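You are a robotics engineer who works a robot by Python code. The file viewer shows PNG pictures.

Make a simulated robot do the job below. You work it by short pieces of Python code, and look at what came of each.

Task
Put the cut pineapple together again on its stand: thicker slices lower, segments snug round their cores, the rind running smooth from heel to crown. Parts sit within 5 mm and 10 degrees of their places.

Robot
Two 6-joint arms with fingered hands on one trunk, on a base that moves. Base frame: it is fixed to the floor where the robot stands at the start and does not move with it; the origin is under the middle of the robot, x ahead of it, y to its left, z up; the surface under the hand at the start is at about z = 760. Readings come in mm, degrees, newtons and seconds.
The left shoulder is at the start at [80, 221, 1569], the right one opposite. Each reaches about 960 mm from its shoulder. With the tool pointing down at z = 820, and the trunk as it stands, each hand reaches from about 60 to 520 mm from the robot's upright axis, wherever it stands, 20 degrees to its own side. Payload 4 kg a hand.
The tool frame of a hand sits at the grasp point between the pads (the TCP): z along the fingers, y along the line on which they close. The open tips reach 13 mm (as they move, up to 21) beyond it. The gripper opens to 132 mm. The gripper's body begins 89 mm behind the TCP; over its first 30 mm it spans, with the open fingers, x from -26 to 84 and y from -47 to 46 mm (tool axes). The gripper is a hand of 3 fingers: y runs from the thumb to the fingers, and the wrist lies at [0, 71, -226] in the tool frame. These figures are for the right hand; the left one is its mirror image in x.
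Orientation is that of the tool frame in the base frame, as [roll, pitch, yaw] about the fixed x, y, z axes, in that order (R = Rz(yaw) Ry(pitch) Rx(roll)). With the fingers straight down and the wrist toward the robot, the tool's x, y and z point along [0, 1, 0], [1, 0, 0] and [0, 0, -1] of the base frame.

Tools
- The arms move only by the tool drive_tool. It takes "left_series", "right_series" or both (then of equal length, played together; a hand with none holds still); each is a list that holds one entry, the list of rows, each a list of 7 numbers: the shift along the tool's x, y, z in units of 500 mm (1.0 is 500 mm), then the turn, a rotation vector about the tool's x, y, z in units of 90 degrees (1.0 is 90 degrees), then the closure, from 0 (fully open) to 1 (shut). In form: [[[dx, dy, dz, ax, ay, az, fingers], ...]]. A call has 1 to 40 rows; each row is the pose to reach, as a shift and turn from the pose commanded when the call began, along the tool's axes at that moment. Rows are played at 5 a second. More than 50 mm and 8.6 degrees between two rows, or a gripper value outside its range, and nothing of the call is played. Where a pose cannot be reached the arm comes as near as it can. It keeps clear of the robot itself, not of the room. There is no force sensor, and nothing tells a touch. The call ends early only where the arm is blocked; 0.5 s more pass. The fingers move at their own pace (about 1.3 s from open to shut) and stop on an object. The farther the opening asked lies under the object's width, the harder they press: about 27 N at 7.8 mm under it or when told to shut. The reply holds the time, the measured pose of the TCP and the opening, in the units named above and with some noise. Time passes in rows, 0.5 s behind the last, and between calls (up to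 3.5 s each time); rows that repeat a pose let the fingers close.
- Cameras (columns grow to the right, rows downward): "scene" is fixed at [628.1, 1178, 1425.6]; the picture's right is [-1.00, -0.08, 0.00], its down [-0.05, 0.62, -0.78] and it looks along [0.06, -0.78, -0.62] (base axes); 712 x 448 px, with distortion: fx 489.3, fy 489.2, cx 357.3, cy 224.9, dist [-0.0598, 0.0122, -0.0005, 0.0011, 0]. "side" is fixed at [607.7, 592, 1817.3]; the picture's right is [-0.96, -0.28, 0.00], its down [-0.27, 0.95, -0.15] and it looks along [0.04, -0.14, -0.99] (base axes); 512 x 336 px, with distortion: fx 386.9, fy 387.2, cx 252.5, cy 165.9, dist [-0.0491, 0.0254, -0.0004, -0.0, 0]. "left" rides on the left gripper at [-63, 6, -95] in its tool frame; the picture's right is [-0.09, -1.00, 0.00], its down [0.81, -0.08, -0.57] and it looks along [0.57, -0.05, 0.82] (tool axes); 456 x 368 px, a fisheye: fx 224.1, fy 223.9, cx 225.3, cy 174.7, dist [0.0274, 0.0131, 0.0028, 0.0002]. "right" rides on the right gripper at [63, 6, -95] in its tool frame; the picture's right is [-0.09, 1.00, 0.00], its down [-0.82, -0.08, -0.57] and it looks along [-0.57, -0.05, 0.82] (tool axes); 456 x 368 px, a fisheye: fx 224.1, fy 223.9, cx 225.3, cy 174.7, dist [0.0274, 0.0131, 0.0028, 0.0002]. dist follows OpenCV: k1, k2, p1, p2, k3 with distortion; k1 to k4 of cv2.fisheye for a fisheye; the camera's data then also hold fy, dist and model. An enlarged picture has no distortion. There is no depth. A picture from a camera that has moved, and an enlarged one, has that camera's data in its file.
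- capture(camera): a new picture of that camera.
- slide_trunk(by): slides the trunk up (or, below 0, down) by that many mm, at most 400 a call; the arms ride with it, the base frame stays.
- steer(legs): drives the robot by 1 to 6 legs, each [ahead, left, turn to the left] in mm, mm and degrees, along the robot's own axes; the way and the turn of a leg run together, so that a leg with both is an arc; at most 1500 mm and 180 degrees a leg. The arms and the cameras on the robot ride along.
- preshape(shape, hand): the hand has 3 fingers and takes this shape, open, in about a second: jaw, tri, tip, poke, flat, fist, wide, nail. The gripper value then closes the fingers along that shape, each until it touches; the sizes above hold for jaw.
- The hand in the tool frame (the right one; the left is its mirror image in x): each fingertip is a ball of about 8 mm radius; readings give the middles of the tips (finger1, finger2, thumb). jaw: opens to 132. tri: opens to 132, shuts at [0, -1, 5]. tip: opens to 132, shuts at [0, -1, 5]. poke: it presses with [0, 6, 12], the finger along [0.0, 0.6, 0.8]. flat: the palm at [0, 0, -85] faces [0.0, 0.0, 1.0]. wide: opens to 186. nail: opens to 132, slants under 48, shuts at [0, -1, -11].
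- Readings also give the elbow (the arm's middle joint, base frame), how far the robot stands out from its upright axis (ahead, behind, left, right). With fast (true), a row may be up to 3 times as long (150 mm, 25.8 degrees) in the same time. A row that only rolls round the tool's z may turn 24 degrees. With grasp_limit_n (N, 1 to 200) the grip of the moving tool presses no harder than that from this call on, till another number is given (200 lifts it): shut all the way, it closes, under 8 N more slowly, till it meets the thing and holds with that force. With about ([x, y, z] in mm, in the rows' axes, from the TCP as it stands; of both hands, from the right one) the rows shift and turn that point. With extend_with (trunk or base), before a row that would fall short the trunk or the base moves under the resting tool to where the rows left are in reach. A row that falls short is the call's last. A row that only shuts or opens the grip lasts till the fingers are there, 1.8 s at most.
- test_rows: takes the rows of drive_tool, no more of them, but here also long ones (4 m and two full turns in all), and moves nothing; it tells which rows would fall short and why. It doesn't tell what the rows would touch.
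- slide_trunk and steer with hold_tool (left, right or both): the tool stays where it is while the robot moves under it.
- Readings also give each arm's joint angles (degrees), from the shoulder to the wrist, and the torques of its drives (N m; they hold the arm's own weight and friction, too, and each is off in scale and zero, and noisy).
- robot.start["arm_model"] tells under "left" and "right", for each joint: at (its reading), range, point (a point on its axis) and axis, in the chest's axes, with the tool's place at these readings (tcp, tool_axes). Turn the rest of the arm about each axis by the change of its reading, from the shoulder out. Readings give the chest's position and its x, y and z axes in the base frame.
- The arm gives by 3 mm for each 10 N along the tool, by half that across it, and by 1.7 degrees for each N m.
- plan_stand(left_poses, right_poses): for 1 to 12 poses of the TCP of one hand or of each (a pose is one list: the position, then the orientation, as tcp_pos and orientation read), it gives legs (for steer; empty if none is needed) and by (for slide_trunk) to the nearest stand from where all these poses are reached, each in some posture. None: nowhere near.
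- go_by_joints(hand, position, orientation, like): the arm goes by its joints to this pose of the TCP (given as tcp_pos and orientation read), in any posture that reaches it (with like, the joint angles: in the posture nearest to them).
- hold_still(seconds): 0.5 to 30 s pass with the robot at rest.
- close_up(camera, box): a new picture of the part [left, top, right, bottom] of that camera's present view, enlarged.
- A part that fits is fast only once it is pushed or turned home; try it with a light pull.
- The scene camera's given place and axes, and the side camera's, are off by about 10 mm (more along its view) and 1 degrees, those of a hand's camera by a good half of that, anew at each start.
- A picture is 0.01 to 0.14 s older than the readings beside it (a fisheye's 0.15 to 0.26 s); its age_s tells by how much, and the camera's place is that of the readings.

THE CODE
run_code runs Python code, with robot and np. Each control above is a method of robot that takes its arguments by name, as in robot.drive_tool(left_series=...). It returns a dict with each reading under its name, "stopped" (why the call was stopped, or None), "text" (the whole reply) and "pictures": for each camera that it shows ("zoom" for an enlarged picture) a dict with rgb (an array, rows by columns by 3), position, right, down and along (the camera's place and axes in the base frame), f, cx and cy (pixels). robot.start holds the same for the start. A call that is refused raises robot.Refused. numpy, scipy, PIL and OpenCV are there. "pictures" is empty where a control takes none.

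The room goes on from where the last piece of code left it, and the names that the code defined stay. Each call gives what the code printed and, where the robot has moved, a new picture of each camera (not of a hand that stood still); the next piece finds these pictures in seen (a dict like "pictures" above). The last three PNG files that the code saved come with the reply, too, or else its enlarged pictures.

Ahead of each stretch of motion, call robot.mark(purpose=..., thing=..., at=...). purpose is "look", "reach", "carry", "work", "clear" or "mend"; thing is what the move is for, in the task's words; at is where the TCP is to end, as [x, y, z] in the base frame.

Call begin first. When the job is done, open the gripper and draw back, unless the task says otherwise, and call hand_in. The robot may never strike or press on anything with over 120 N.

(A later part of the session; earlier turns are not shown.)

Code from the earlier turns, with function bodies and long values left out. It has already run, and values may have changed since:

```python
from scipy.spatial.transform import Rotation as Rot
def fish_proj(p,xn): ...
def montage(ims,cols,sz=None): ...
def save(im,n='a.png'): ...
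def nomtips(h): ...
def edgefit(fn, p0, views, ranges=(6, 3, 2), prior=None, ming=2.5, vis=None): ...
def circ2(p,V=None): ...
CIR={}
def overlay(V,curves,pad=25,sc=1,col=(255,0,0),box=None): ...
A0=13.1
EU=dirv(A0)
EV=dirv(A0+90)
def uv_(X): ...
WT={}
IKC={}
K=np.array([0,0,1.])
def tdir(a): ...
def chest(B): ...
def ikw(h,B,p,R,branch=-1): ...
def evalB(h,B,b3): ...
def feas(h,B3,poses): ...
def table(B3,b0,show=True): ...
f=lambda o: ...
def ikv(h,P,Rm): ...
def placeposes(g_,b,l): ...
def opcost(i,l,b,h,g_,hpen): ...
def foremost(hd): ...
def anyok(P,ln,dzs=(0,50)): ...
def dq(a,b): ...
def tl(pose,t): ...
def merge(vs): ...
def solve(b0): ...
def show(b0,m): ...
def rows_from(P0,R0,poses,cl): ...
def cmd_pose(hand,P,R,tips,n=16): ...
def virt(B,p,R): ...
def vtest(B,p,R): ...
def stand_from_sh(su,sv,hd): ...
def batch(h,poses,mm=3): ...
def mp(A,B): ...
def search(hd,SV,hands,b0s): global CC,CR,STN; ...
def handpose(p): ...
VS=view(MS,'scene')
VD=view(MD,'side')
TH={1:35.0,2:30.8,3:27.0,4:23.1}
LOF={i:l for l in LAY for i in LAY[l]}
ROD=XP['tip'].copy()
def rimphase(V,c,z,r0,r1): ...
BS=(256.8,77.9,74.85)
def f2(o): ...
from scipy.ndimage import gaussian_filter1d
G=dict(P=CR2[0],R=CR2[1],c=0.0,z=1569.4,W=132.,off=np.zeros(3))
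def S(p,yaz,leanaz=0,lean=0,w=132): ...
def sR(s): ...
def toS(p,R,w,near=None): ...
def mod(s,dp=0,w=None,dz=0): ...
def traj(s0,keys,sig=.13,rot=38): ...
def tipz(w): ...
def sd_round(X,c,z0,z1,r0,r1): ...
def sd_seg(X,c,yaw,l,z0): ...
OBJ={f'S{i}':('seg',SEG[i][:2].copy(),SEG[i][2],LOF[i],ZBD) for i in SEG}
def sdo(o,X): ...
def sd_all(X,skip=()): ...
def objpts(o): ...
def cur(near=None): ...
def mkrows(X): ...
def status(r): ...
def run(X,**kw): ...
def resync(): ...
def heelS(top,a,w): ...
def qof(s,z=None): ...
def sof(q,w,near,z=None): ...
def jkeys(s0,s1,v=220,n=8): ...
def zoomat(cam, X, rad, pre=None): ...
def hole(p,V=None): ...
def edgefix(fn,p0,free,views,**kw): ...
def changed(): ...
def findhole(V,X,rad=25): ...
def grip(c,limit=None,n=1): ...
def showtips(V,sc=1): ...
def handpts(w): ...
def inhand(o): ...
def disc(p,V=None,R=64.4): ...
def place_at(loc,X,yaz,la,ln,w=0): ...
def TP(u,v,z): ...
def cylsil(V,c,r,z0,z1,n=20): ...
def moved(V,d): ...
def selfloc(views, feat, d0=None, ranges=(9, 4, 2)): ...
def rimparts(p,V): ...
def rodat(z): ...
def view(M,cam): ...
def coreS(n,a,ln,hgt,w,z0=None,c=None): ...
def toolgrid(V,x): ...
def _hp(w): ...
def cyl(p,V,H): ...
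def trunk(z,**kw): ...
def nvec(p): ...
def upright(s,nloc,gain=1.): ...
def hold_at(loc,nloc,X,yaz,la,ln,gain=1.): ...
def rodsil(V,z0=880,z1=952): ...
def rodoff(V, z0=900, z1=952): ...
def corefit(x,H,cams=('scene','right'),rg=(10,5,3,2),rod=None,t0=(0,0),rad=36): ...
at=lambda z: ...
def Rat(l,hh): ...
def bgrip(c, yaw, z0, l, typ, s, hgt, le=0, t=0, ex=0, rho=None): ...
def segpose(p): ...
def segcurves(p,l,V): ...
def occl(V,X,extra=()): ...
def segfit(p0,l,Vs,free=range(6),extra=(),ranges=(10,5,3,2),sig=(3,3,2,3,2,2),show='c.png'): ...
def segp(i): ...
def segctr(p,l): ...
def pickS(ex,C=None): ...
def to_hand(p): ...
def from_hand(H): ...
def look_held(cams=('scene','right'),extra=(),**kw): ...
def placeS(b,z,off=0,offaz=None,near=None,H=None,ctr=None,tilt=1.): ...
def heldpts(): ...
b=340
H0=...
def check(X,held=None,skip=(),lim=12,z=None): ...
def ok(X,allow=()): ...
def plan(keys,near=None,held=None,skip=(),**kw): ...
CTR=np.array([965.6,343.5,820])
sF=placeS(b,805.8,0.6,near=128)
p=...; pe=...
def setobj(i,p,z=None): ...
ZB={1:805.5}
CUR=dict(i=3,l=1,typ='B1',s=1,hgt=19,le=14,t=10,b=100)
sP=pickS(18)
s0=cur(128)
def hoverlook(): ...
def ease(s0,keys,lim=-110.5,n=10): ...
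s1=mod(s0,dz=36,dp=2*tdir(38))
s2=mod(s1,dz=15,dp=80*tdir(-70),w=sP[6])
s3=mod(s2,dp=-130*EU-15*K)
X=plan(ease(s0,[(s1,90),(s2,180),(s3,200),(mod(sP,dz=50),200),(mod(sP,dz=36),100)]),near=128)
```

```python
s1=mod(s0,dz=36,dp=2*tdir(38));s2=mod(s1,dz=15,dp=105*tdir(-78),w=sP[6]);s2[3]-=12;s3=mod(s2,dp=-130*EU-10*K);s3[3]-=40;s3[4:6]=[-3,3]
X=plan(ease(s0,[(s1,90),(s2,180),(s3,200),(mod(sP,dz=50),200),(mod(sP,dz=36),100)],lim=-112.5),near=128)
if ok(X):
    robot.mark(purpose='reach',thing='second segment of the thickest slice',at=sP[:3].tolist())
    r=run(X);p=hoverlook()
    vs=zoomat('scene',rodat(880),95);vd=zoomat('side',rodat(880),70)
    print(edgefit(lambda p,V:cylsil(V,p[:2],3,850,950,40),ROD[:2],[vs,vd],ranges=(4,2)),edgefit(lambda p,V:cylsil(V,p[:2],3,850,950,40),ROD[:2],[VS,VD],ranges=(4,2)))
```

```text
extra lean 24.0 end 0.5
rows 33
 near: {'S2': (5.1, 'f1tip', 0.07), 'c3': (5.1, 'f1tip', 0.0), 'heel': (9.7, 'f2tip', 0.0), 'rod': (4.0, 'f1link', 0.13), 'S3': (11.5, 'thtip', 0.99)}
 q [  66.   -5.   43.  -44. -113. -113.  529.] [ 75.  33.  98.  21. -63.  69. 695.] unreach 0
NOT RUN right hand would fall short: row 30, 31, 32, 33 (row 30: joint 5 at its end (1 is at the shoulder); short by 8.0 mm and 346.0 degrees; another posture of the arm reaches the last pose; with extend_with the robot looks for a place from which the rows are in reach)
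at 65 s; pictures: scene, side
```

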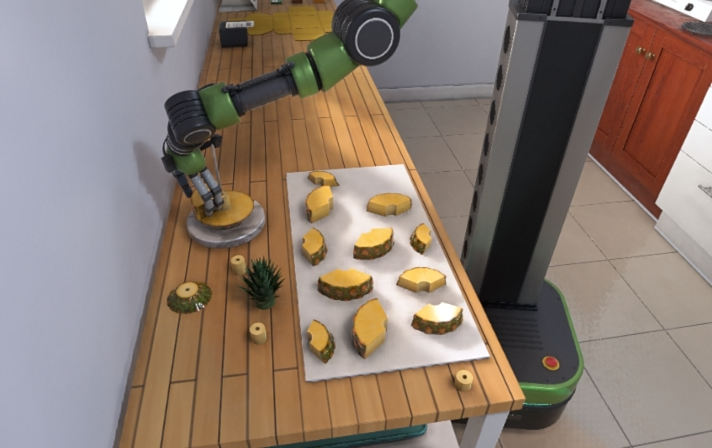

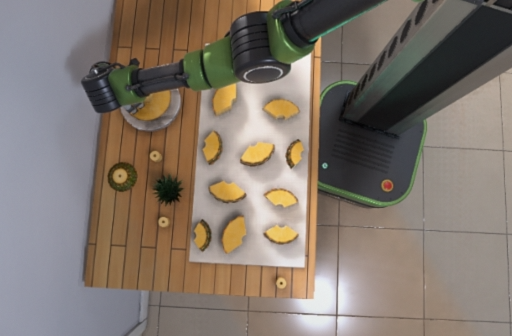

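```python
def rows_from(P0,R0,poses,cl):
    out=[];prev=np.zeros(3)
    for (p,R),c in zip(poses,cl):
        w=Rot.from_matrix(R0.T@R).as_rotvec(degrees=True);n=np.linalg.norm(w)
        if n>1e-6:
            w2=w*(1-360/n)
            if np.linalg.norm(w2-prev)<np.linalg.norm(w-prev): w=w2
        prev=w;out.append(list(map(float,np.r_[R0.T@(p-P0)/500,w/90,c])))
    return out
def steps(X):
    r=np.vstack([np.zeros(7),mkrows(X)]);d=np.diff(r,axis=0);return (np.linalg.norm(d[:,:3],axis=1)*500).max().round(1),(np.linalg.norm(d[:,3:6],axis=1)*90).max().round(1)
print(steps(X))
if ok(X):
    robot.mark(purpose='reach',thing='second segment of the thickest slice',at=sP[:3].tolist())
    r=run(X);p=hoverlook()
    vs=zoomat('scene',rodat(880),95);vd=zoomat('side',rodat(880),70)
    print(edgefit(lambda p,V:cylsil(V,p[:2],3,850,950,40),ROD[:2],[vs,vd],ranges=(4,2)),edgefit(lambda p,V:cylsil(V,p[:2],3,850,950,40),ROD[:2],[VS,VD],ranges=(4,2)))
```

```text
(np.float64(34.2), np.float64(8.0))
stopped None t 72.6 cam-cmd [ 0.32 -0.04 -0.38] [-0.02  0.07 -0.08] read-cmd [-0.01  1.08  0.43] w 76.8 trunk 1476.7
  tips [[12.2, 46.5, 5.3], [-12.8, 46.1, 5.2], [-1.7, -47.9, 3.7]] q [74.3, 0.7, 0.0, 87.6, 21.5, -112.9, 69.0]
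seg [731.34 290.65 765.7  -14.79   0.     0.  ] d [2.18 1.08 0.   0.15 0.   0.  ] err 0.22 73
seg [731.31 290.65 765.7  -14.77   0.     0.  ] d [2.15 1.09 0.   0.17 0.   0.  ] err 0.26 108
(array([965.78, 343.89]), np.float64(0.1444784226688097), 162) (array([965.54, 342.81]), np.float64(0.2321788842291993), 162)
at 73 s; pictures: scene, right, side, c.png
```

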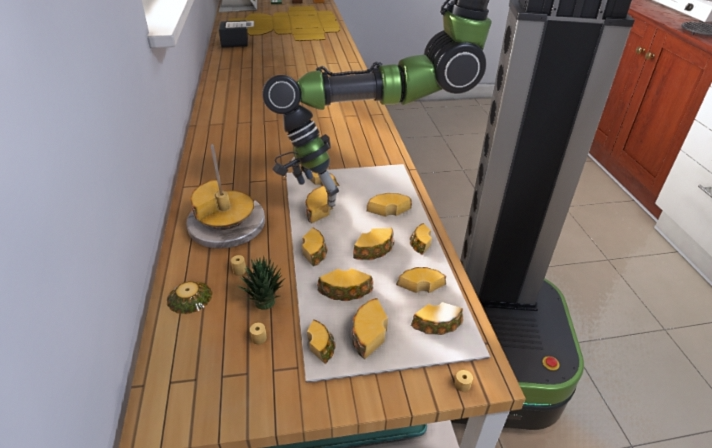

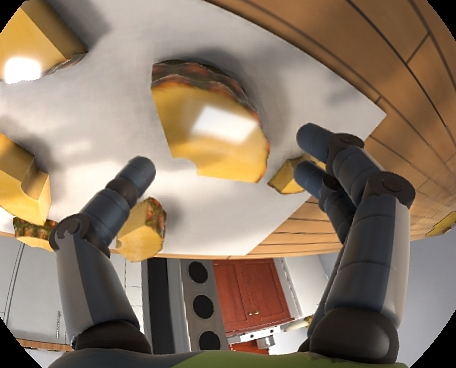

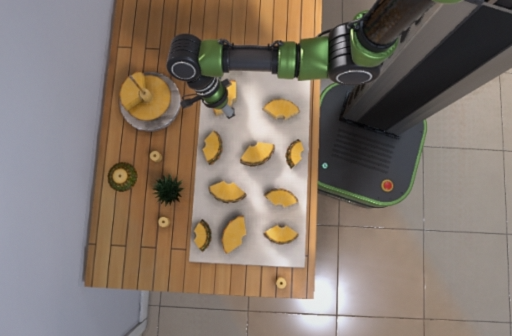

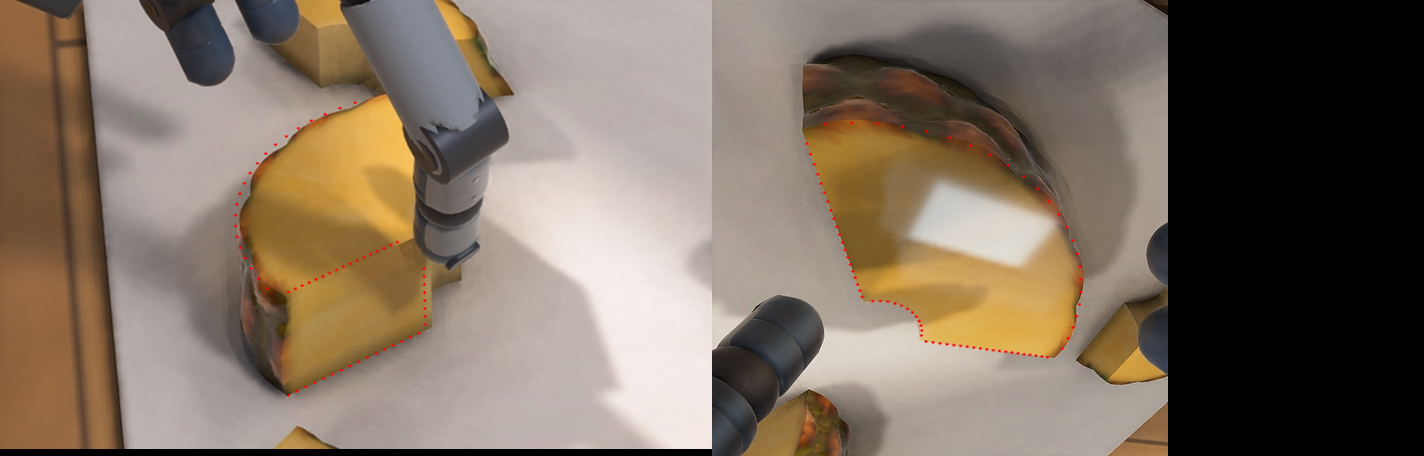

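```python
def rodat(z): return np.array([965.4+(z-780)/180*.45,344.43-(z-780)/180*.6,z])
ROD[:2]=rodat(961)[:2];CTR=rodat(830);OBJ['rod']=('rnd',rodat(880)[:2],781,961.1,3,3)
CAL=[]
def inview(V,pre,X):
    y=(X-V['p'])@V['R']
    if y[2]<20 or np.linalg.norm(y[:2])/y[2]>1.25: return False
    u=fish_proj(pre,y[:2]/y[2])[0];return 30<u[0]<426 and 25<u[1]<330
def calib(maxd=420):
    pre=robot.capture(camera='right')['pictures']['right'];V0=view(pre,'right');views=[];nm=[]
    for n,o in OBJ.items():
        if o[0]=='seg' and o[4]<770 and n!='S1': p=segp(int(n[1:]));X=segctr(p,o[3]);cs=segcurves(p,o[3],V0)[:3];rad=58
        elif n in('c1','c2','c3','c4') and o[2]<765: X=CIR[n][:3];cs=circ2(CIR[n]);rad=22
        else: continue
        if not inview(V0,pre,X) or np.linalg.norm(X-V0['p'])>maxd: continue
        cs=[c for c in cs if occl(V0,c,[m for m in OBJ if m!=n and m not in('stand','rod')]).mean()<.15]
        if len(cs)<2: continue
        v=zoomat('right',X,rad,pre);v['cs']=cs;views.append(v);nm.append(n)
    def fn(d,V):
        Rd=Rot.from_rotvec(d[3:],degrees=True).as_matrix();return [(c-V['p']-d[:3])@Rd+V['p'] for c in V['cs']]
    d,e,n=edgefit(fn,np.zeros(6),views,ranges=(9,4,2),prior=lambda q:q/np.array([3,3,3,.6,.6,.6]),ming=1.5)
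    print('calib',nm,'world',d,'tool',G['R'].T@d[:3],G['R'].T@d[3:],'cam',V0['R'].T@d[:3],V0['R'].T@d[3:],round(e,2),n);CAL.append((G['P'].copy(),G['R'].copy(),moved(V0,d)));return d
d=calib()
p=segp(3);Vs=[zoomat('scene',segctr(p,1),62)];segfit(p,1,Vs,free=[0,1,3],show=None)
```

```text
calib ['S3', 'S7'] world [-1.47 -1.28  0.19  0.1   0.16 -0.12] tool [-1.94 -0.09  0.25] [ 0.2  -0.06  0.07] cam [0.1  1.44 1.32] [-0.08 -0.2  -0.06] 0.2 96
seg [729.47 289.52 765.7  -15.05   0.     0.  ] d [ 0.3  -0.05  0.   -0.12  0.    0.  ] err 0.29 51
at 73 s; pictures: 391_zoom.png, 392_zoom.png, 393_zoom.png
```

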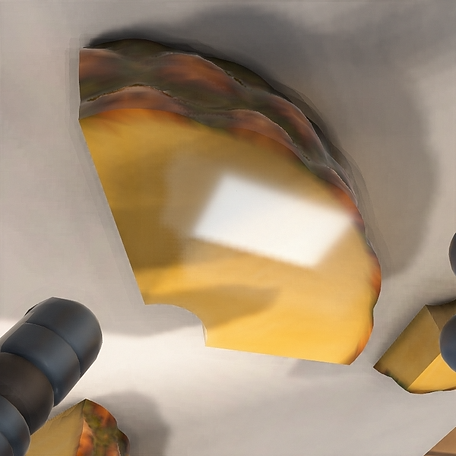

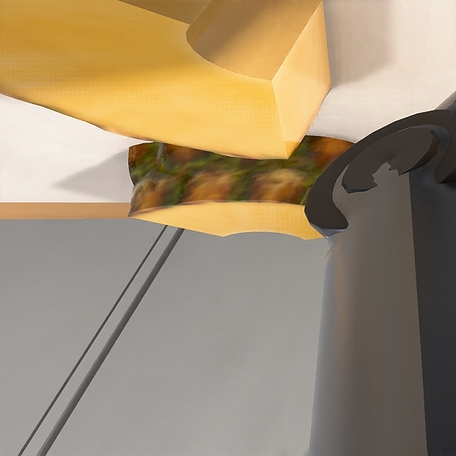

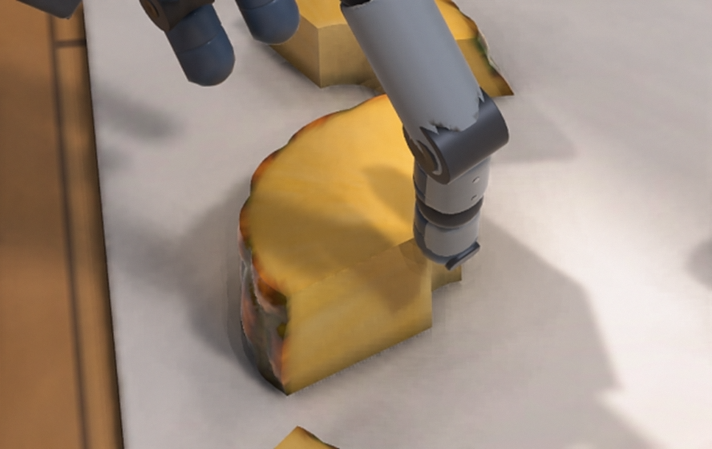

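```python
TMNT=np.array([62.,6,-95.]);WOFF=np.array([-.5,-.6,0]);G['P']=G['P']+WOFF
def resync():
    o=list(cmd_pose('right',G['P'],G['R'],G.get('tips',nomtips('right')),n=12));o[0]=o[0]+WOFF;print('resync',o[0]-G['P'],Rot.from_matrix(o[1]@G['R'].T).as_rotvec(degrees=True),round(o[3],2));return o
CUR['hgt']=21
def take(force=12,ex=12):
    sP=pickS(ex);X=plan([(mod(sP,dz=14,w=sP[6]+4),100),(sP,55)],near=sP[3])
    if not ok(X): return
    r=run(X);i=CUR['i'];l=CUR['l'];p0=segp(i)
    pa=segfit(p0,l,[zoomat('right',segctr(p0,l),62)],free=[0,1,3],show=None);G['camerr']=pa-p0
    r=grip(1.0,force);G['hold']=r['right_gripper_width'];print('expected width',pickS(0)[6])
    Vs=[zoomat(c,segctr(p0,l),62) for c in('scene','right')]
    pb=segfit(pa,l,Vs[1:],free=[0,1,3],show=None);G['Hfit']=to_hand(pb);G['Hpre']=to_hand(pa);G['H']=to_hand(pa+.6*(pb-pa))
    save(montage([overlay(v,segcurves(pb,l,v),box=(0,0,999,999)) for v in Vs],2),'c.png')
take()
```

```text
rows 5
 near: {'S3': (1.8, 'f2tip', 0.96), 'table': (5.1, 'thtip', 0.96)}
 q [  74.    0.   80.   21. -112.   67.  569.] [  74.    2.   88.   21. -107.   69.  597.] unreach 0
stopped None t 73.8 cam-cmd [ 1.43  0.67 -0.35] [-0.05  0.23 -0.04] read-cmd [ 0.86 -0.19  1.83] w 71.9 trunk 1476.7
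  tips [[12.1, 44.7, 4.5], [-12.9, 44.0, 5.5], [0.3, -45.5, 4.3]] q [74.3, 2.2, 0.0, 80.0, 20.8, -107.9, 66.9]
seg [732.03 291.64 765.7  -15.09   0.     0.  ] d [ 2.86  2.07  0.   -0.16  0.    0.  ] err 0.3 69
stopped None t 75.1 cam-cmd [ 1.6   0.6  -0.23] [-0.01  0.19 -0.02] read-cmd [ 0.96 -0.29  1.93] w 58.4 trunk 1476.7
  tips [[12.0, 32.2, 4.9], [-12.3, 40.4, 4.9], [0.1, -39.5, 3.8]] q [74.3, 2.2, 0.0, 80.1, 20.8, -107.9, 66.9]
expected width 59.91918196183828
seg [729.69 289.57 765.7  -15.12   0.     0.  ] d [-2.34 -2.07  0.   -0.04  0.    0.  ] err 0.18 73
at 75 s; pictures: scene, right, side, c.png
```

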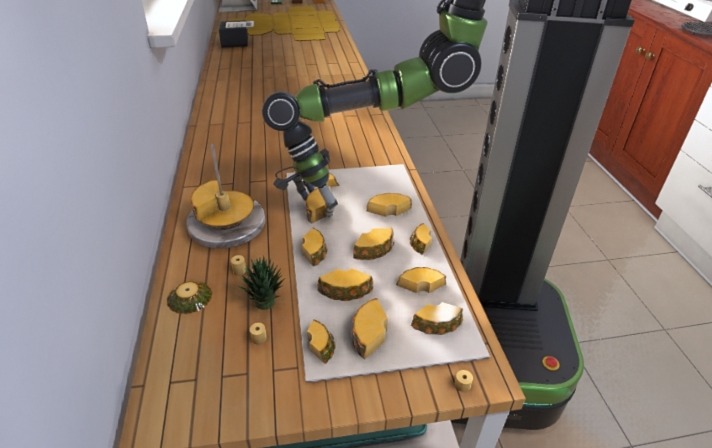

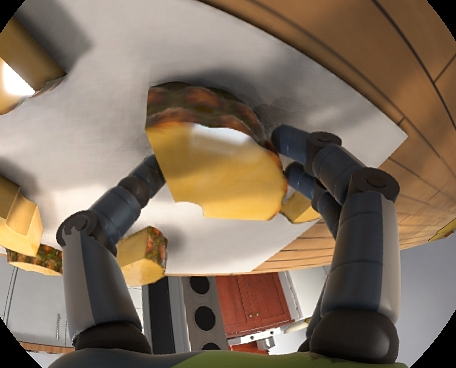

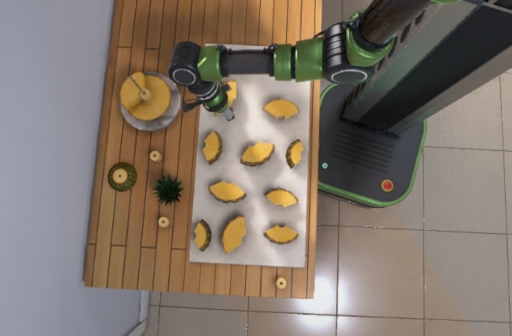

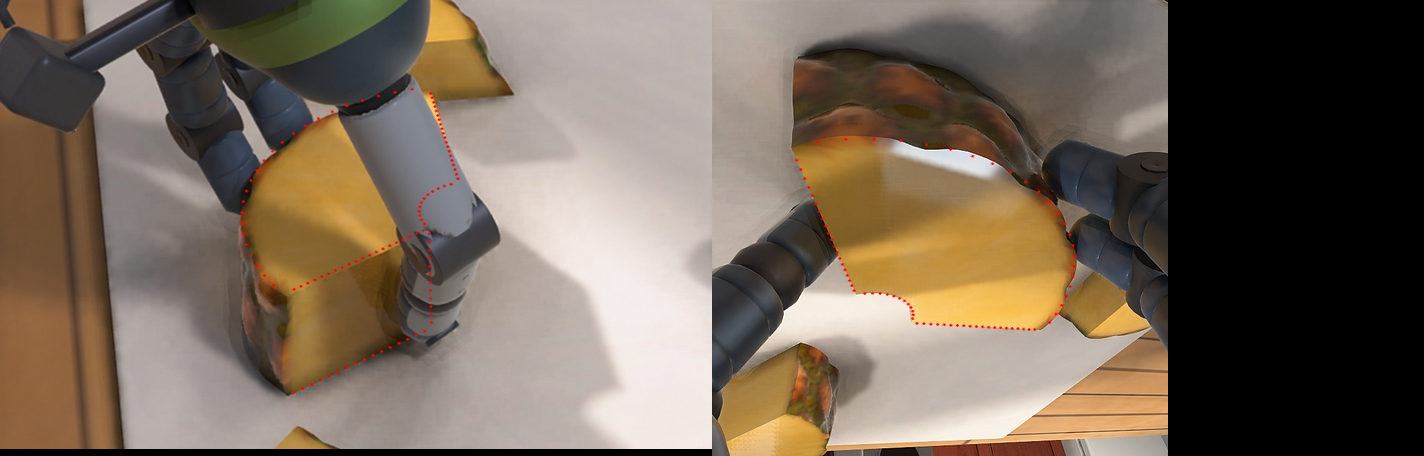

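```python
def traj(s0,keys,sig=.13,rot=39,tail=.2):
    T=[0];SS=[s0]
    for s,v in keys:
        a=SS[-1];ang=np.linalg.norm(Rot.from_matrix(sR(a).T@sR(s)).as_rotvec(degrees=True));ang=max(ang,abs(s[3]-a[3]))
        T.append(T[-1]+max(np.linalg.norm(s[:3]-a[:3])/v,ang/rot,abs(s[6]-a[6])/90,.01));SS.append(s)
    SS=np.array(SS);pad=2*sig;n=int(np.ceil((T[-1]+2*pad+tail)/.2-.3));tt=np.linspace(-pad,T[-1]+pad+tail,n*20+1)
    X=np.stack([np.interp(tt,T,SS[:,j]) for j in range(7)],1);X=gaussian_filter1d(X,sig/(tt[1]-tt[0]),axis=0,mode='nearest')
    X[-1]=SS[-1];return X[20::20],X[::4]
G['H']=G['Hfit'];b=100
s0=cur(-60);s3=placeS(b,ZB[1]+7,13,105,near=68);s2=placeS(b,ZB[1]+18,55,135,near=68)
s1=mod(s0,dz=62,dp=45*EU+25*EV);s1[3]+=45
X=plan(ease(s0,[(mod(s0,dz=22),80),(s1,180),(s2,170),(s3,90)],lim=-112),near=-60,held=heldpts(),skip=('S3',));print(steps(X),s3,qof(s3))
```

```text
extra lean 28.0 end 0.0
rows 25
 near: {'table': (6.4, 'thtip', 0.0), 'table*': (0.1, 'held', 0.0), 'heel*': (7.0, 'held', 0.94), 'c3': (7.1, 'thtip', 0.97), 'c3*': (11.2, 'held', 0.99)}
 q [  57.   -4.   68.  -32. -112.  -49.  529.] [ 74.  17.  98.  21. -93.  68. 636.] unreach 0
(np.float64(16.5), np.float64(7.9)) [940.6  387.97 837.87  68.69 -16.68  -4.23   0.  ] [ 60.97  17.    68.35 -31.85 -93.41 -49.5 ]
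at 75 s; pictures: none, as the robot has not moved
```

```python
def ringcurves(V,names):
    cs=[]
    for n in names:
        o=OBJ[n]
        cv_=circ2(np.r_[o[1],o[3],13,4.1])[:1] if o[0]=='rnd' else segcurves(segp(int(n[1:])),o[3],V)[:3]
        cs+=cv_
    return cs
def visruns(V,cs,extra=()):
    out=[]
    for c in cs:
        idx=np.where(~occl(V,c,extra))[0]
        out+=[c[r_] for r_ in np.split(idx,np.where(np.diff(idx)>1)[0]+1) if len(r_)>=3]
    return out
def prelook(core,others=(),free=(0,1,2,3),cams=('scene','right')):
    i,l=CUR['i'],CUR['l'];p=from_hand(G['H']);setobj(i,p);Vs=[zoomat(c,(2*segctr(p,l)+np.r_[CTR[:2],p[2]+TH[l]])/3,66) for c in cams];G['Vs']=Vs
    ex=(core,)+tuple(others);V=Vs[-1]
    # hand camera: locate it on the rod, then the core and the held piece
    t,nn=rodoff(V,ZB[l]+TH[l]+4,min(ZB[l]+TH[l]+28,950));print('rod across',round(t,2),nn)
    o=OBJ[core];pc=edgefix(circ2,np.r_[o[1],o[3],13,4.1],[0,1],[V],ranges=(8,4,2));print('core by hand cam',pc[0][:2]-CTR[:2],pc[1])
    pc=edgefix(circ2,np.r_[o[1],o[3],13,4.1],[0,1],Vs[:1],ranges=(5,3,2));print('core by scene',pc[0][:2]-CTR[:2],pc[1])
    p1=segfit(p,l,[V],free=[0,1,3],extra=ex,show=None)
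    p2=segfit(p,l,Vs,free=free,extra=ex,show=None,ranges=(6,3,2))
    save(montage([overlay(v,visruns(v,segcurves(p1,l,v)+ringcurves(v,ex)),box=(0,0,999,999)) for v in Vs],2),'c.png');return p1,p2
if ok(X):
    robot.mark(purpose='carry',thing='second segment of the thickest slice',at=placeS(b,ZB[1],near=68)[:3].tolist())
    r=run(X);p1,p2=prelook('c3',('S2',))
```

```text
stopped None t 81.0 cam-cmd [-0.93  1.04 -0.74] [-0.04 -0.13 -0.12] read-cmd [ 0.7  -0.07 -0.87] w 51.8 trunk 1478.7
  tips [[12.3, 30.1, 5.2], [-11.5, 37.5, 5.3], [-0.3, -35.0, 4.8]] q [61.4, 17.2, 0.0, 68.5, -31.8, -93.3, -49.8]
rod across -1.32 [ 0.4   0.92 -0.  ]
core by hand cam [-0.41 -2.32] 0.23
core by scene [-0.88 -0.1 ] 0.32
seg [959.37 356.6  812.5  112.8    0.     0.  ] d [-0.04  0.87  0.   -0.3   0.    0.  ] err 0.35 64
seg [959.9  355.54 811.45 111.93   0.     0.  ] d [ 0.5  -0.19 -1.05 -1.17  0.    0.  ] err 0.46 83
at 81 s; pictures: scene, right, side, c.png
```

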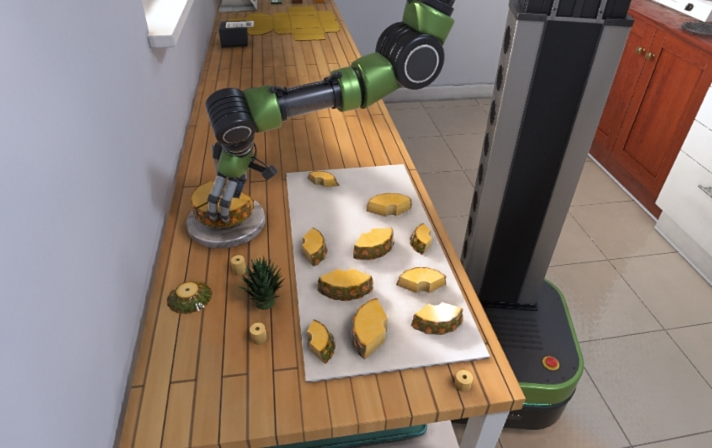

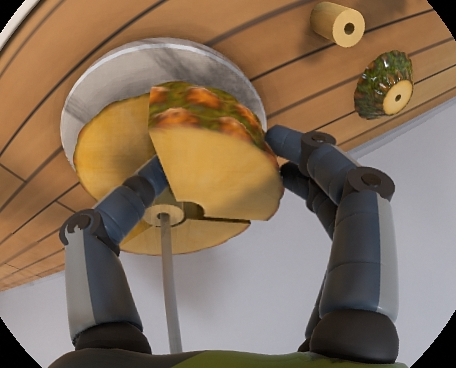

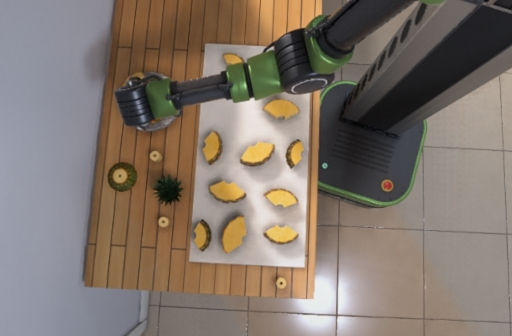

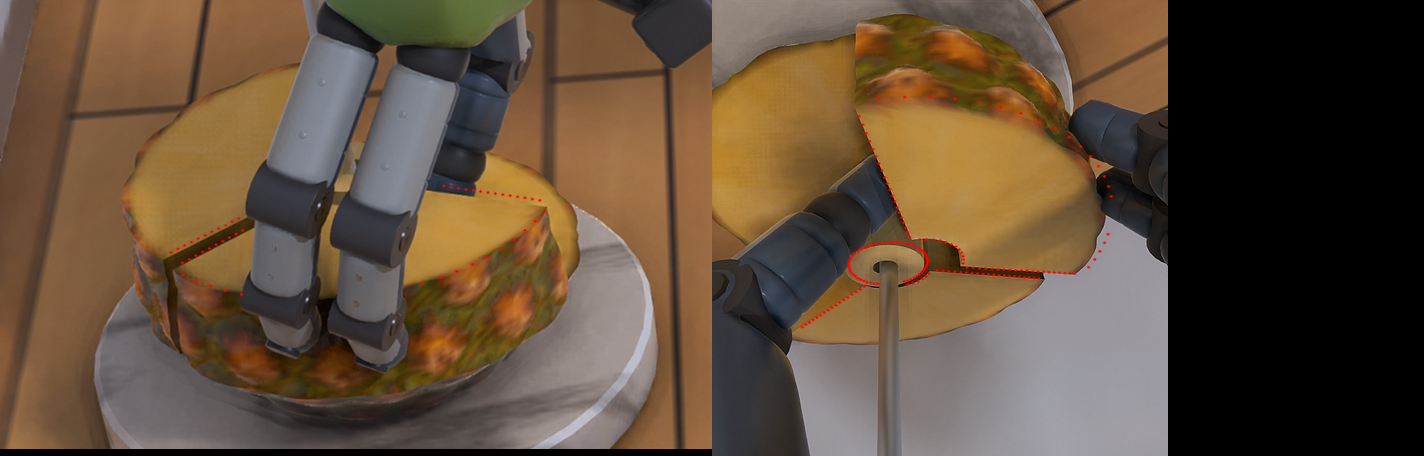

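```python
def setdown(pe,core,others=(),off=.6,offaz=None,dz=.3,exw=11,mid=2.5):
    i,l,b=CUR['i'],CUR['l'],CUR['b'];G['H']=to_hand(pe);near=cur()[3]
    X=plan([(placeS(b,ZB[l]+2.7,off+mid,offaz,near=near),35),(placeS(b,ZB[l]+dz,off,offaz,near=near),20)],near=near,held=heldpts(),skip=(f'S{i}',),tail=0)
    if not ok(X,allow=(core,)): return
    r=run(X);pe=from_hand(G['H'])
    robot.mark(purpose='clear',thing=CUR.get('name','segment'),at=(G['P']+60*K).tolist())
    r=grip(1-(pickS(exw)[6])/186);G['hold']=0;pe[2]=ZB[l];setobj(i,pe)
    Vs=[zoomat(c,(2*segctr(pe,l)+np.r_[CTR[:2],pe[2]+TH[l]])/3,66) for c in('scene','right')];ex=(core,)+tuple(others)
    for v in Vs: p=segfit(pe,l,[v],free=[0,1,3],extra=ex,show=None);print('   off',p[:2]-CTR[:2],'b',round(p[3]-A0,1))
    o=OBJ[core];pc=edgefix(circ2,np.r_[o[1],o[3],13,4.1],[0,1],Vs[1:],ranges=(8,4,2));print('core by hand cam',pc[0][:2]-CTR[:2],pc[1])
    save(montage([overlay(v,visruns(v,segcurves(pe,l,v)),box=(0,0,999,999)) for v in Vs],2),'c.png');return p
OBJ['c3']=('rnd',CTR[:2]+[-.9,-.1],805.5,840.5,13,13);CUR['name']='second segment of the thickest slice'
p=setdown(np.array([959.8,356.9,812.2,113.0,0,0]),'c3',('S2',))
```

```text
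rows 5
 near: {'c3': (1.1, 'thtip', 0.96), 'c3*': (0.3, 'held', 0.96), 'heel*': (0.3, 'held', 0.96), 'S2*': (2.0, 'held', 0.96), 'heel': (6.9, 'thtip', 0.96), 'rod': (7.5, 'box', 0.96), 'rod*': (11.2, 'held', 0.96)}
 q [ 61.  17.  67. -32. -93. -50. 637.] [ 63.  17.  68. -32. -91. -49. 641.] unreach 0
stopped None t 82.1 cam-cmd [-1.45  0.49 -0.22] [-0.13 -0.07 -0.19] read-cmd [1.36 0.25 0.43] w 51.8 trunk 1478.7
  tips [[12.3, 30.1, 5.2], [-11.5, 37.5, 5.3], [-0.3, -35.0, 4.8]] q [63.0, 17.4, 0.0, 67.3, -32.0, -91.6, -50.6]
stopped None t 83.3 cam-cmd [-1.42  0.16 -0.39] [-0.12 -0.09 -0.22] read-cmd [ 1.36 -0.15  0.33] w 70.2 trunk 1478.7
  tips [[11.8, 42.8, 4.8], [-11.6, 43.7, 4.9], [-0.4, -44.3, 4.5]] q [63.0, 17.4, 0.0, 67.2, -32.0, -91.5, -50.6]
seg [967.11 343.91 805.5  112.51   0.    -0.  ] d [ 1.82 -0.91  0.   -0.59  0.    0.  ] err 0.25 43
   off [ 1.59 -0.36] b 99.4
seg [965.53 343.26 805.5  112.71   0.    -0.  ] d [ 0.24 -1.55  0.   -0.39  0.    0.  ] err 0.25 75
   off [ 0.01 -1.  ] b 99.6
core by hand cam [-0.64 -1.26] 0.23
at 83 s; pictures: scene, right, side, c.png
```

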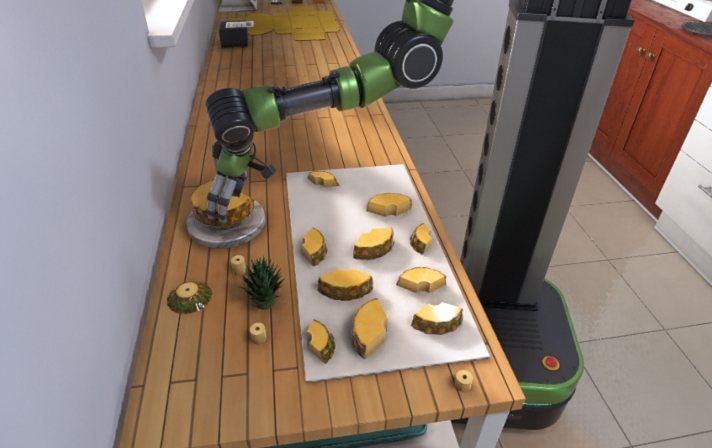

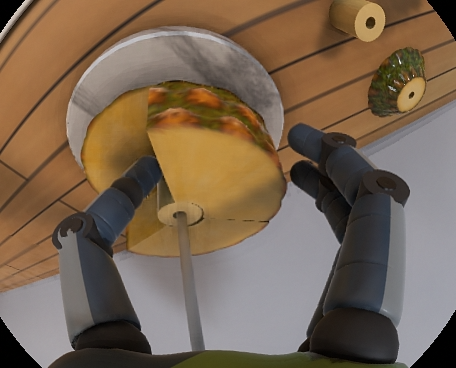

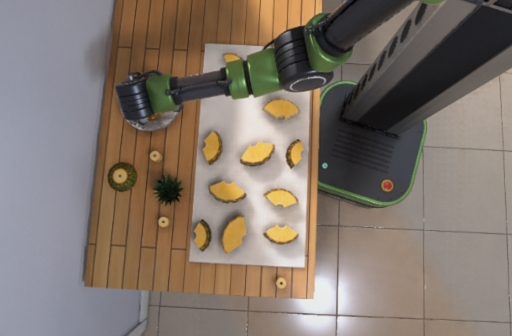

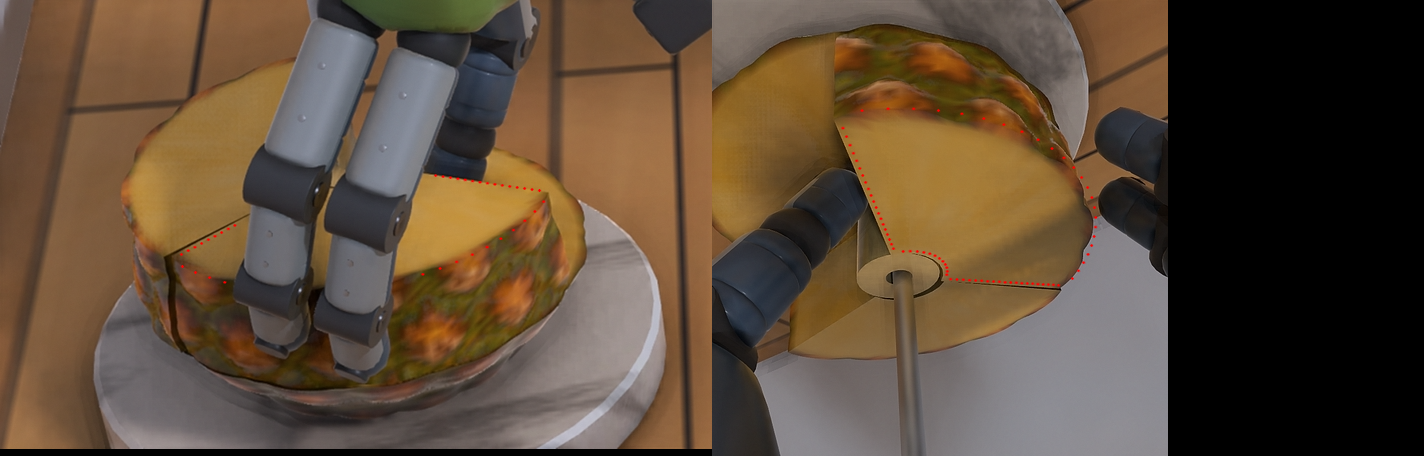

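```python
setobj(3,np.r_[CTR[:2]+[.4,0],ZB[1],112.7,0,0])
CUR=dict(i=11,l=1,typ='B1',s=1,hgt=21,le=8,t=-10,b=220,name='third segment of the thickest slice')
sP=pickS(18);s0=cur(68);print(qof(sP),qof(mod(sP,dz=36)))
def previewplace(off,offaz,ex):
    C=CUR;return bgrip(CTR+off*tdir(offaz),C['b'],ZB[C['l']],C['l'],C['typ'],C['s'],C['hgt'],C['le'],C['t'],ex,C.get('rho'))
for d in (21,23): 
    s=previewplace(d,188.5,8);check(np.array([s]),skip=('S11',));print(qof(s))
s1=mod(s0,dz=38,dp=8*tdir(158));s2=mod(s1,dp=-110*EU+40*EV+10*K,w=sP[6]);s2[3]-=35
X=plan(ease(s0,[(s1,90),(s2,180),(mod(sP,dz=52),220),(mod(sP,dz=36),100)],lim=-112),near=68);print(steps(X))
```

```text
[ 34.41  19.2   53.1   50.83 -82.18  83.98] [ 34.41  16.6   63.31  50.27 -87.03  89.89]
 near: {'S2': (2.0, 'thtip', 0.0), 'c3': (3.9, 'thtip', 0.0)}
 q [ 84.   0.  85.  29. -41. 151. 581.] [ 84.   0.  85.  29. -41. 151. 581.] unreach 0
[ 83.59   0.31  84.82  29.01 -41.07 151.28]
 near: {'S2': (3.9, 'thtip', 0.0), 'c3': (4.6, 'thtip', 0.0)}
 q [ 84.   0.  85.  29. -41. 151. 580.] [ 84.   0.  85.  29. -41. 151. 580.] unreach 0
[ 83.68   0.01  85.15  29.08 -41.15 151.19]
 extra lean 14.0 end 0.0
rows 24
 near: {'S3': (0.3, 'f2tip', 0.0), 'c3': (3.6, 'thtip', 0.0), 'heel': (5.9, 'thtip', 0.0), 'rod': (7.5, 'box', 0.0)}
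 q [  34.   -2.   63.  -32. -112.  -52.  524.] [ 63.  17.  99.  50. -87.  90. 650.] unreach 0
(np.float64(26.2), np.float64(8.0))
at 83 s; pictures: none, as the robot has not moved
```

```python
def ok(X,allow=()):
    bad={k:v for k,v in G['nearplan'].items() if k not in allow and v[0]<(-0.3 if k[-1]=='*' else 1.5) and not (v[2]<.04 and v[0]>-1.5)}
    if bad: print('NOT RUN',bad);return False
    a,b_=steps(X[:40])
    if a>49.5 or b_>8.55: print('NOT RUN steps',a,b_);return False
    t=robot.test_rows(right_series=[mkrows(X)[:40]])
    if 'every row is in reach' not in t: print('NOT RUN',t['text'].split('\n')[0]);return False
    return True
def hoverlook():
    p=segp(CUR['i']);Vs=[zoomat(c,segctr(p,CUR['l']),62) for c in('scene','right')]
    p0=segfit(p,CUR['l'],Vs[:1],free=[0,1,3],show=None);p1=segfit(p,CUR['l'],Vs[1:],free=[0,1,3],show=None)
    G['moved']=np.abs(p1-p)[[0,1,3]].max()>3.5
    if G['moved']: print('MOVED?')
    save(montage([overlay(v,visruns(v,segcurves(p,CUR['l'],v)),box=(0,0,999,999)) for v in Vs],2),'c.png');return p1
def take(force=12,ex=14):
    sP=pickS(ex);X=plan([(mod(sP,dz=14,w=sP[6]+4),100),(sP,55)],near=sP[3])
    if not ok(X): return False
    r=run(X);i=CUR['i'];l=CUR['l'];p0=segp(i)
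    pa=segfit(p0,l,[zoomat('right',segctr(p0,l),62)],free=[0,1,3],show=None);G['camerr']=pa-p0
    r=grip(1.0,force,n=2);G['hold']=r['right_gripper_width'];print('expected width',pickS(0)[6])
    Vs=[zoomat(c,segctr(p0,l),62) for c in('scene','right')]
    pb=segfit(pa,l,Vs[1:],free=[0,1,3],show=None);G['Hfit']=to_hand(pb);G['Hpre']=to_hand(pa);G['H']=to_hand(pa+.5*(pb-pa))
    save(montage([overlay(v,visruns(v,segcurves(pa,l,v)),box=(0,0,999,999)) for v in Vs],2),'c.png');return True
if ok(X):
    robot.mark(purpose='reach',thing=CUR['name'],at=sP[:3].tolist())
    r=run(X);p=hoverlook()
    if not G['moved']: take()
```

```text
stopped None t 88.3 cam-cmd [0.09 1.28 0.2 ] [-0.02  0.19  0.03] read-cmd [0.39 2.11 0.68] w 77.5 trunk 1477.1
  tips [[12.4, 47.1, 5.0], [-12.1, 46.2, 5.0], [-0.2, -47.6, 4.4]] q [35.0, 16.4, 0.0, 64.5, 50.5, -88.1, 90.1]
seg [597.62 636.1  765.7   -7.59   0.     0.  ] d [ 0.29 -0.07  0.    0.29  0.    0.  ] err 0.44 77
seg [600.25 637.87 765.7   -7.95   0.     0.  ] d [ 2.92  1.7   0.   -0.07  0.    0.  ] err 0.28 71
rows 6
 near: {'S11': (2.9, 'f2tip', 0.97), 'table': (3.0, 'f1tip', 0.9)}
 q [ 34.  17.  54.  50. -87.  84. 649.] [ 34.  19.  64.  51. -82.  90. 674.] unreach 0
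stopped None t 89.9 cam-cmd [ 0.82  0.56 -0.67] [0.05 0.09 0.14] read-cmd [-0.81  0.41  0.78] w 74.5 trunk 1477.1
  tips [[12.3, 45.1, 4.1], [-12.1, 46.2, 5.0], [-0.5, -46.1, 2.7]] q [35.0, 18.9, 0.0, 54.6, 51.0, -83.4, 84.1]
seg [598.12 635.93 765.7   -7.96   0.     0.  ] d [ 0.78 -0.24  0.   -0.08  0.    0.  ] err 0.18 68
stopped None t 91.5 cam-cmd [ 0.68  0.82 -0.6 ] [0.02 0.04 0.14] read-cmd [-0.91  0.61  0.78] w 55.5 trunk 1477.1
  tips [[11.5, 32.1, 6.1], [-11.5, 38.8, 4.2], [0.8, -37.0, 3.9]] q [35.0, 18.9, 0.0, 54.6, 50.9, -83.3, 84.2]
expected width 60.54507870275589
seg [597.45 637.27 765.7   -8.72   0.     0.  ] d [-0.67  1.34  0.   -0.77  0.    0.  ] err 0.26 72
at 92 s; pictures: scene, right, side, c.png
```

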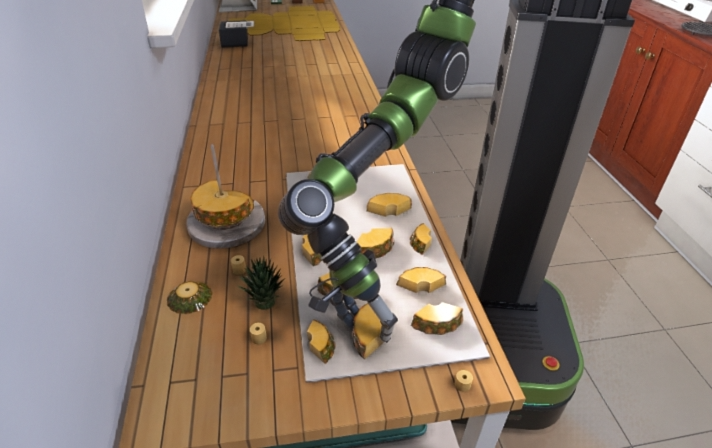

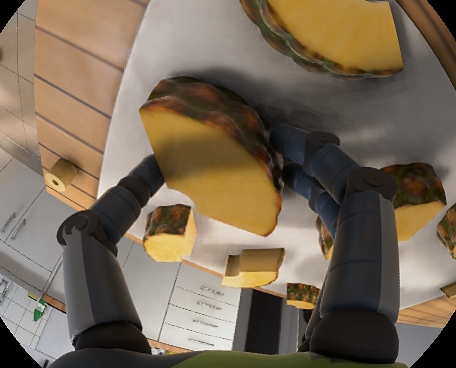

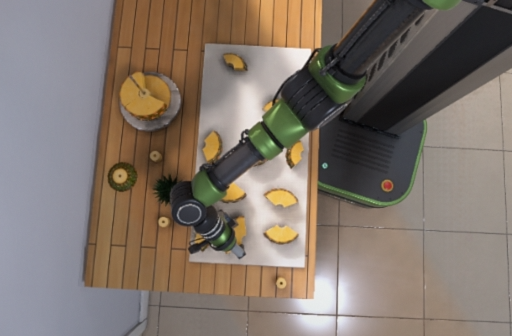

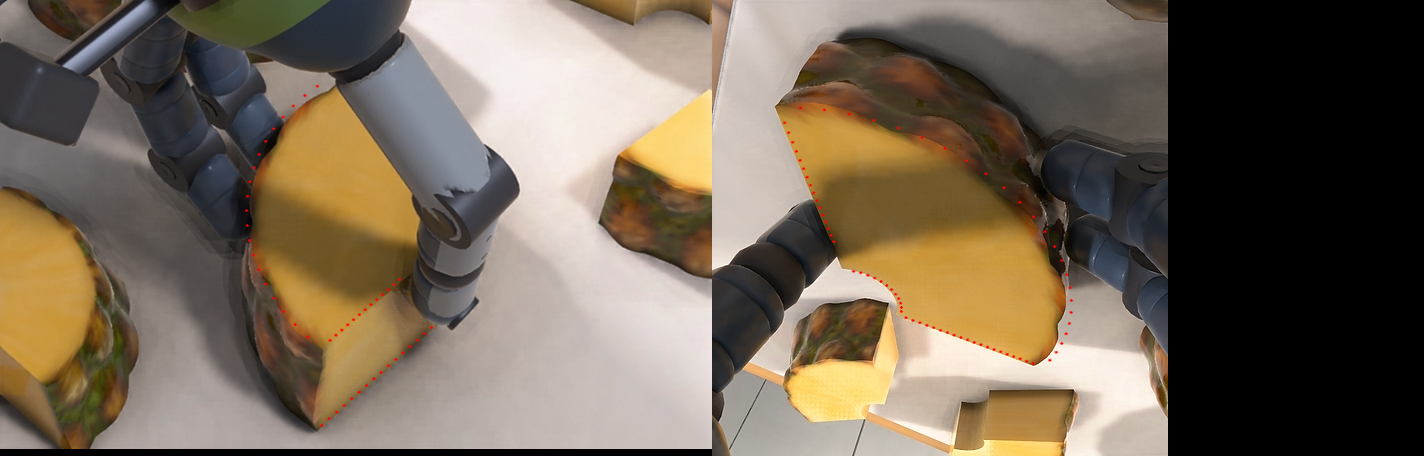

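```python
b=220;s0=cur(-52);s3=placeS(b,ZB[1]+7,33,192,near=-171);s2=placeS(b,ZB[1]+22,85,180,near=-171);s2[3]+=12
X=plan(ease(s0,[(mod(s0,dz=25),80),(mod(s0,dz=58,dp=-35*EV),160),(s2,200),(s3,110)],lim=-112),near=-52,held=heldpts(),skip=('S11',));print(steps(X))
if ok(X):
    robot.mark(purpose='carry',thing=CUR['name'],at=placeS(b,ZB[1],23,188.5,near=-171)[:3].tolist())
    r=run(X);p1,p2=prelook('c3',('S2','S3'))
```

```text
rows 23
 near: {'table': (4.8, 'f1tip', 0.0), 'table*': (0.1, 'held', 0.0), 'heel*': (7.0, 'held', 0.95)}
 q [ 34. -10.  54.  29. -92.  84. 520.] [ 86.  19. 100.  51. -43. 151. 674.] unreach 0
(np.float64(27.3), np.float64(7.8))
stopped None t 96.5 cam-cmd [ 0.99 -2.86 -0.19] [-0.13  0.09 -0.06] read-cmd [-1.01  0.68 -0.22] w 53.8 trunk 1476.6
  tips [[12.2, 30.7, 3.9], [-12.1, 38.4, 4.5], [1.1, -35.7, 3.4]] q [85.0, -0.9, 0.0, 88.1, 29.8, -43.7, 150.3]
rod across -0.89 [-0.94  0.33  0.  ]
core by hand cam [1.05 3.44] 0.87
core by scene [-0.94  0.03] 0.26
seg [ 934.49  330.92  812.5  -127.6    -0.      0.  ] d [-1.15  0.65  0.   -0.7   0.    0.  ] err 0.19 66
seg [ 934.64  331.21  812.25 -127.68   -0.      0.  ] d [-1.    0.95 -0.25 -0.78  0.    0.  ] err 0.44 146
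at 96 s; pictures: scene, right, side, c.png
```

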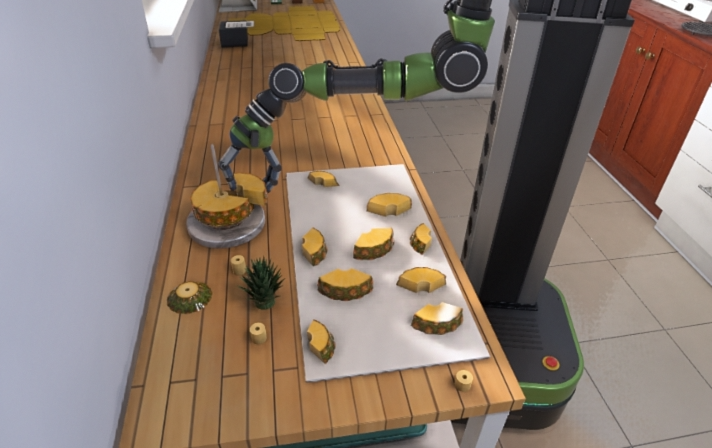

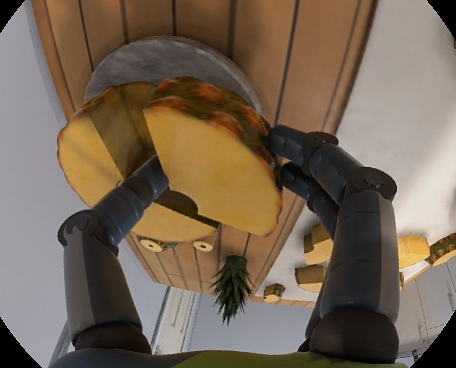

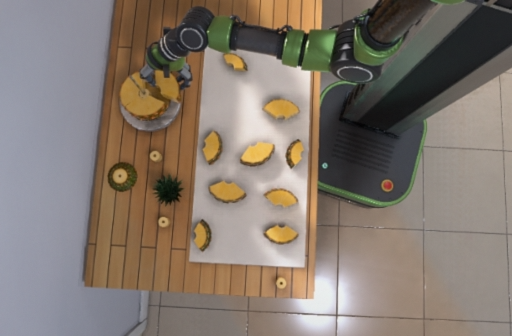

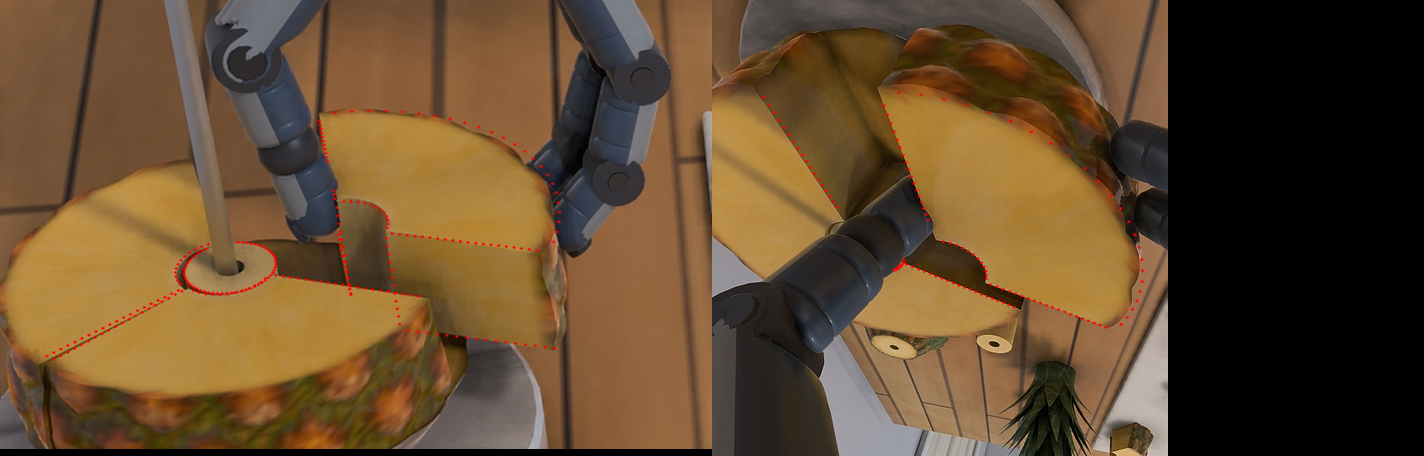

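```python
p=setdown(np.array([935.0,330.9,812.3,-127.4,0,0]),'c3',('S2','S3'),off=22.5,offaz=187,exw=7,mid=2)
```

```text
rows 5
 near: {'heel*': (0.3, 'held', 0.96), 'c3': (6.0, 'thtip', 0.96), 'S2': (7.4, 'thtip', 0.96), 'S3*': (11.9, 'held', 0.96)}
 q [ 84.  -2.  85.  29. -43. 150. 568.] [ 84.   0.  88.  30. -42. 151. 579.] unreach 0
stopped None t 97.7 cam-cmd [ 2.11 -1.43 -1.03] [-0.22  0.01 -0.04] read-cmd [-0.8   0.12  0.48] w 53.8 trunk 1476.6
  tips [[12.2, 30.7, 3.9], [-12.1, 38.4, 4.5], [1.1, -35.7, 3.4]] q [84.3, 0.9, 0.0, 85.1, 30.1, -42.6, 149.8]
stopped None t 98.9 cam-cmd [ 1.88 -1.71 -0.91] [-0.21 -0.02 -0.06] read-cmd [-1.   -0.08  0.58] w 67.4 trunk 1476.6
  tips [[12.8, 41.5, 4.9], [-12.2, 41.8, 3.8], [-0.6, -43.0, 4.3]] q [84.3, 0.9, 0.0, 85.1, 30.2, -42.6, 149.7]
seg [ 946.18  337.4   805.5  -127.48   -0.     -0.  ] d [ 1.79  0.86  0.   -0.58  0.    0.  ] err 0.26 91
   off [-19.34  -6.87] b -140.6
seg [ 945.75  336.54  805.5  -127.28   -0.     -0.  ] d [ 1.36  0.01  0.   -0.38  0.    0.  ] err 0.26 75
   off [-19.77  -7.72] b -140.4
core by hand cam [-0.76 -1.51] 0.38
at 99 s; pictures: scene, right, side, c.png
```

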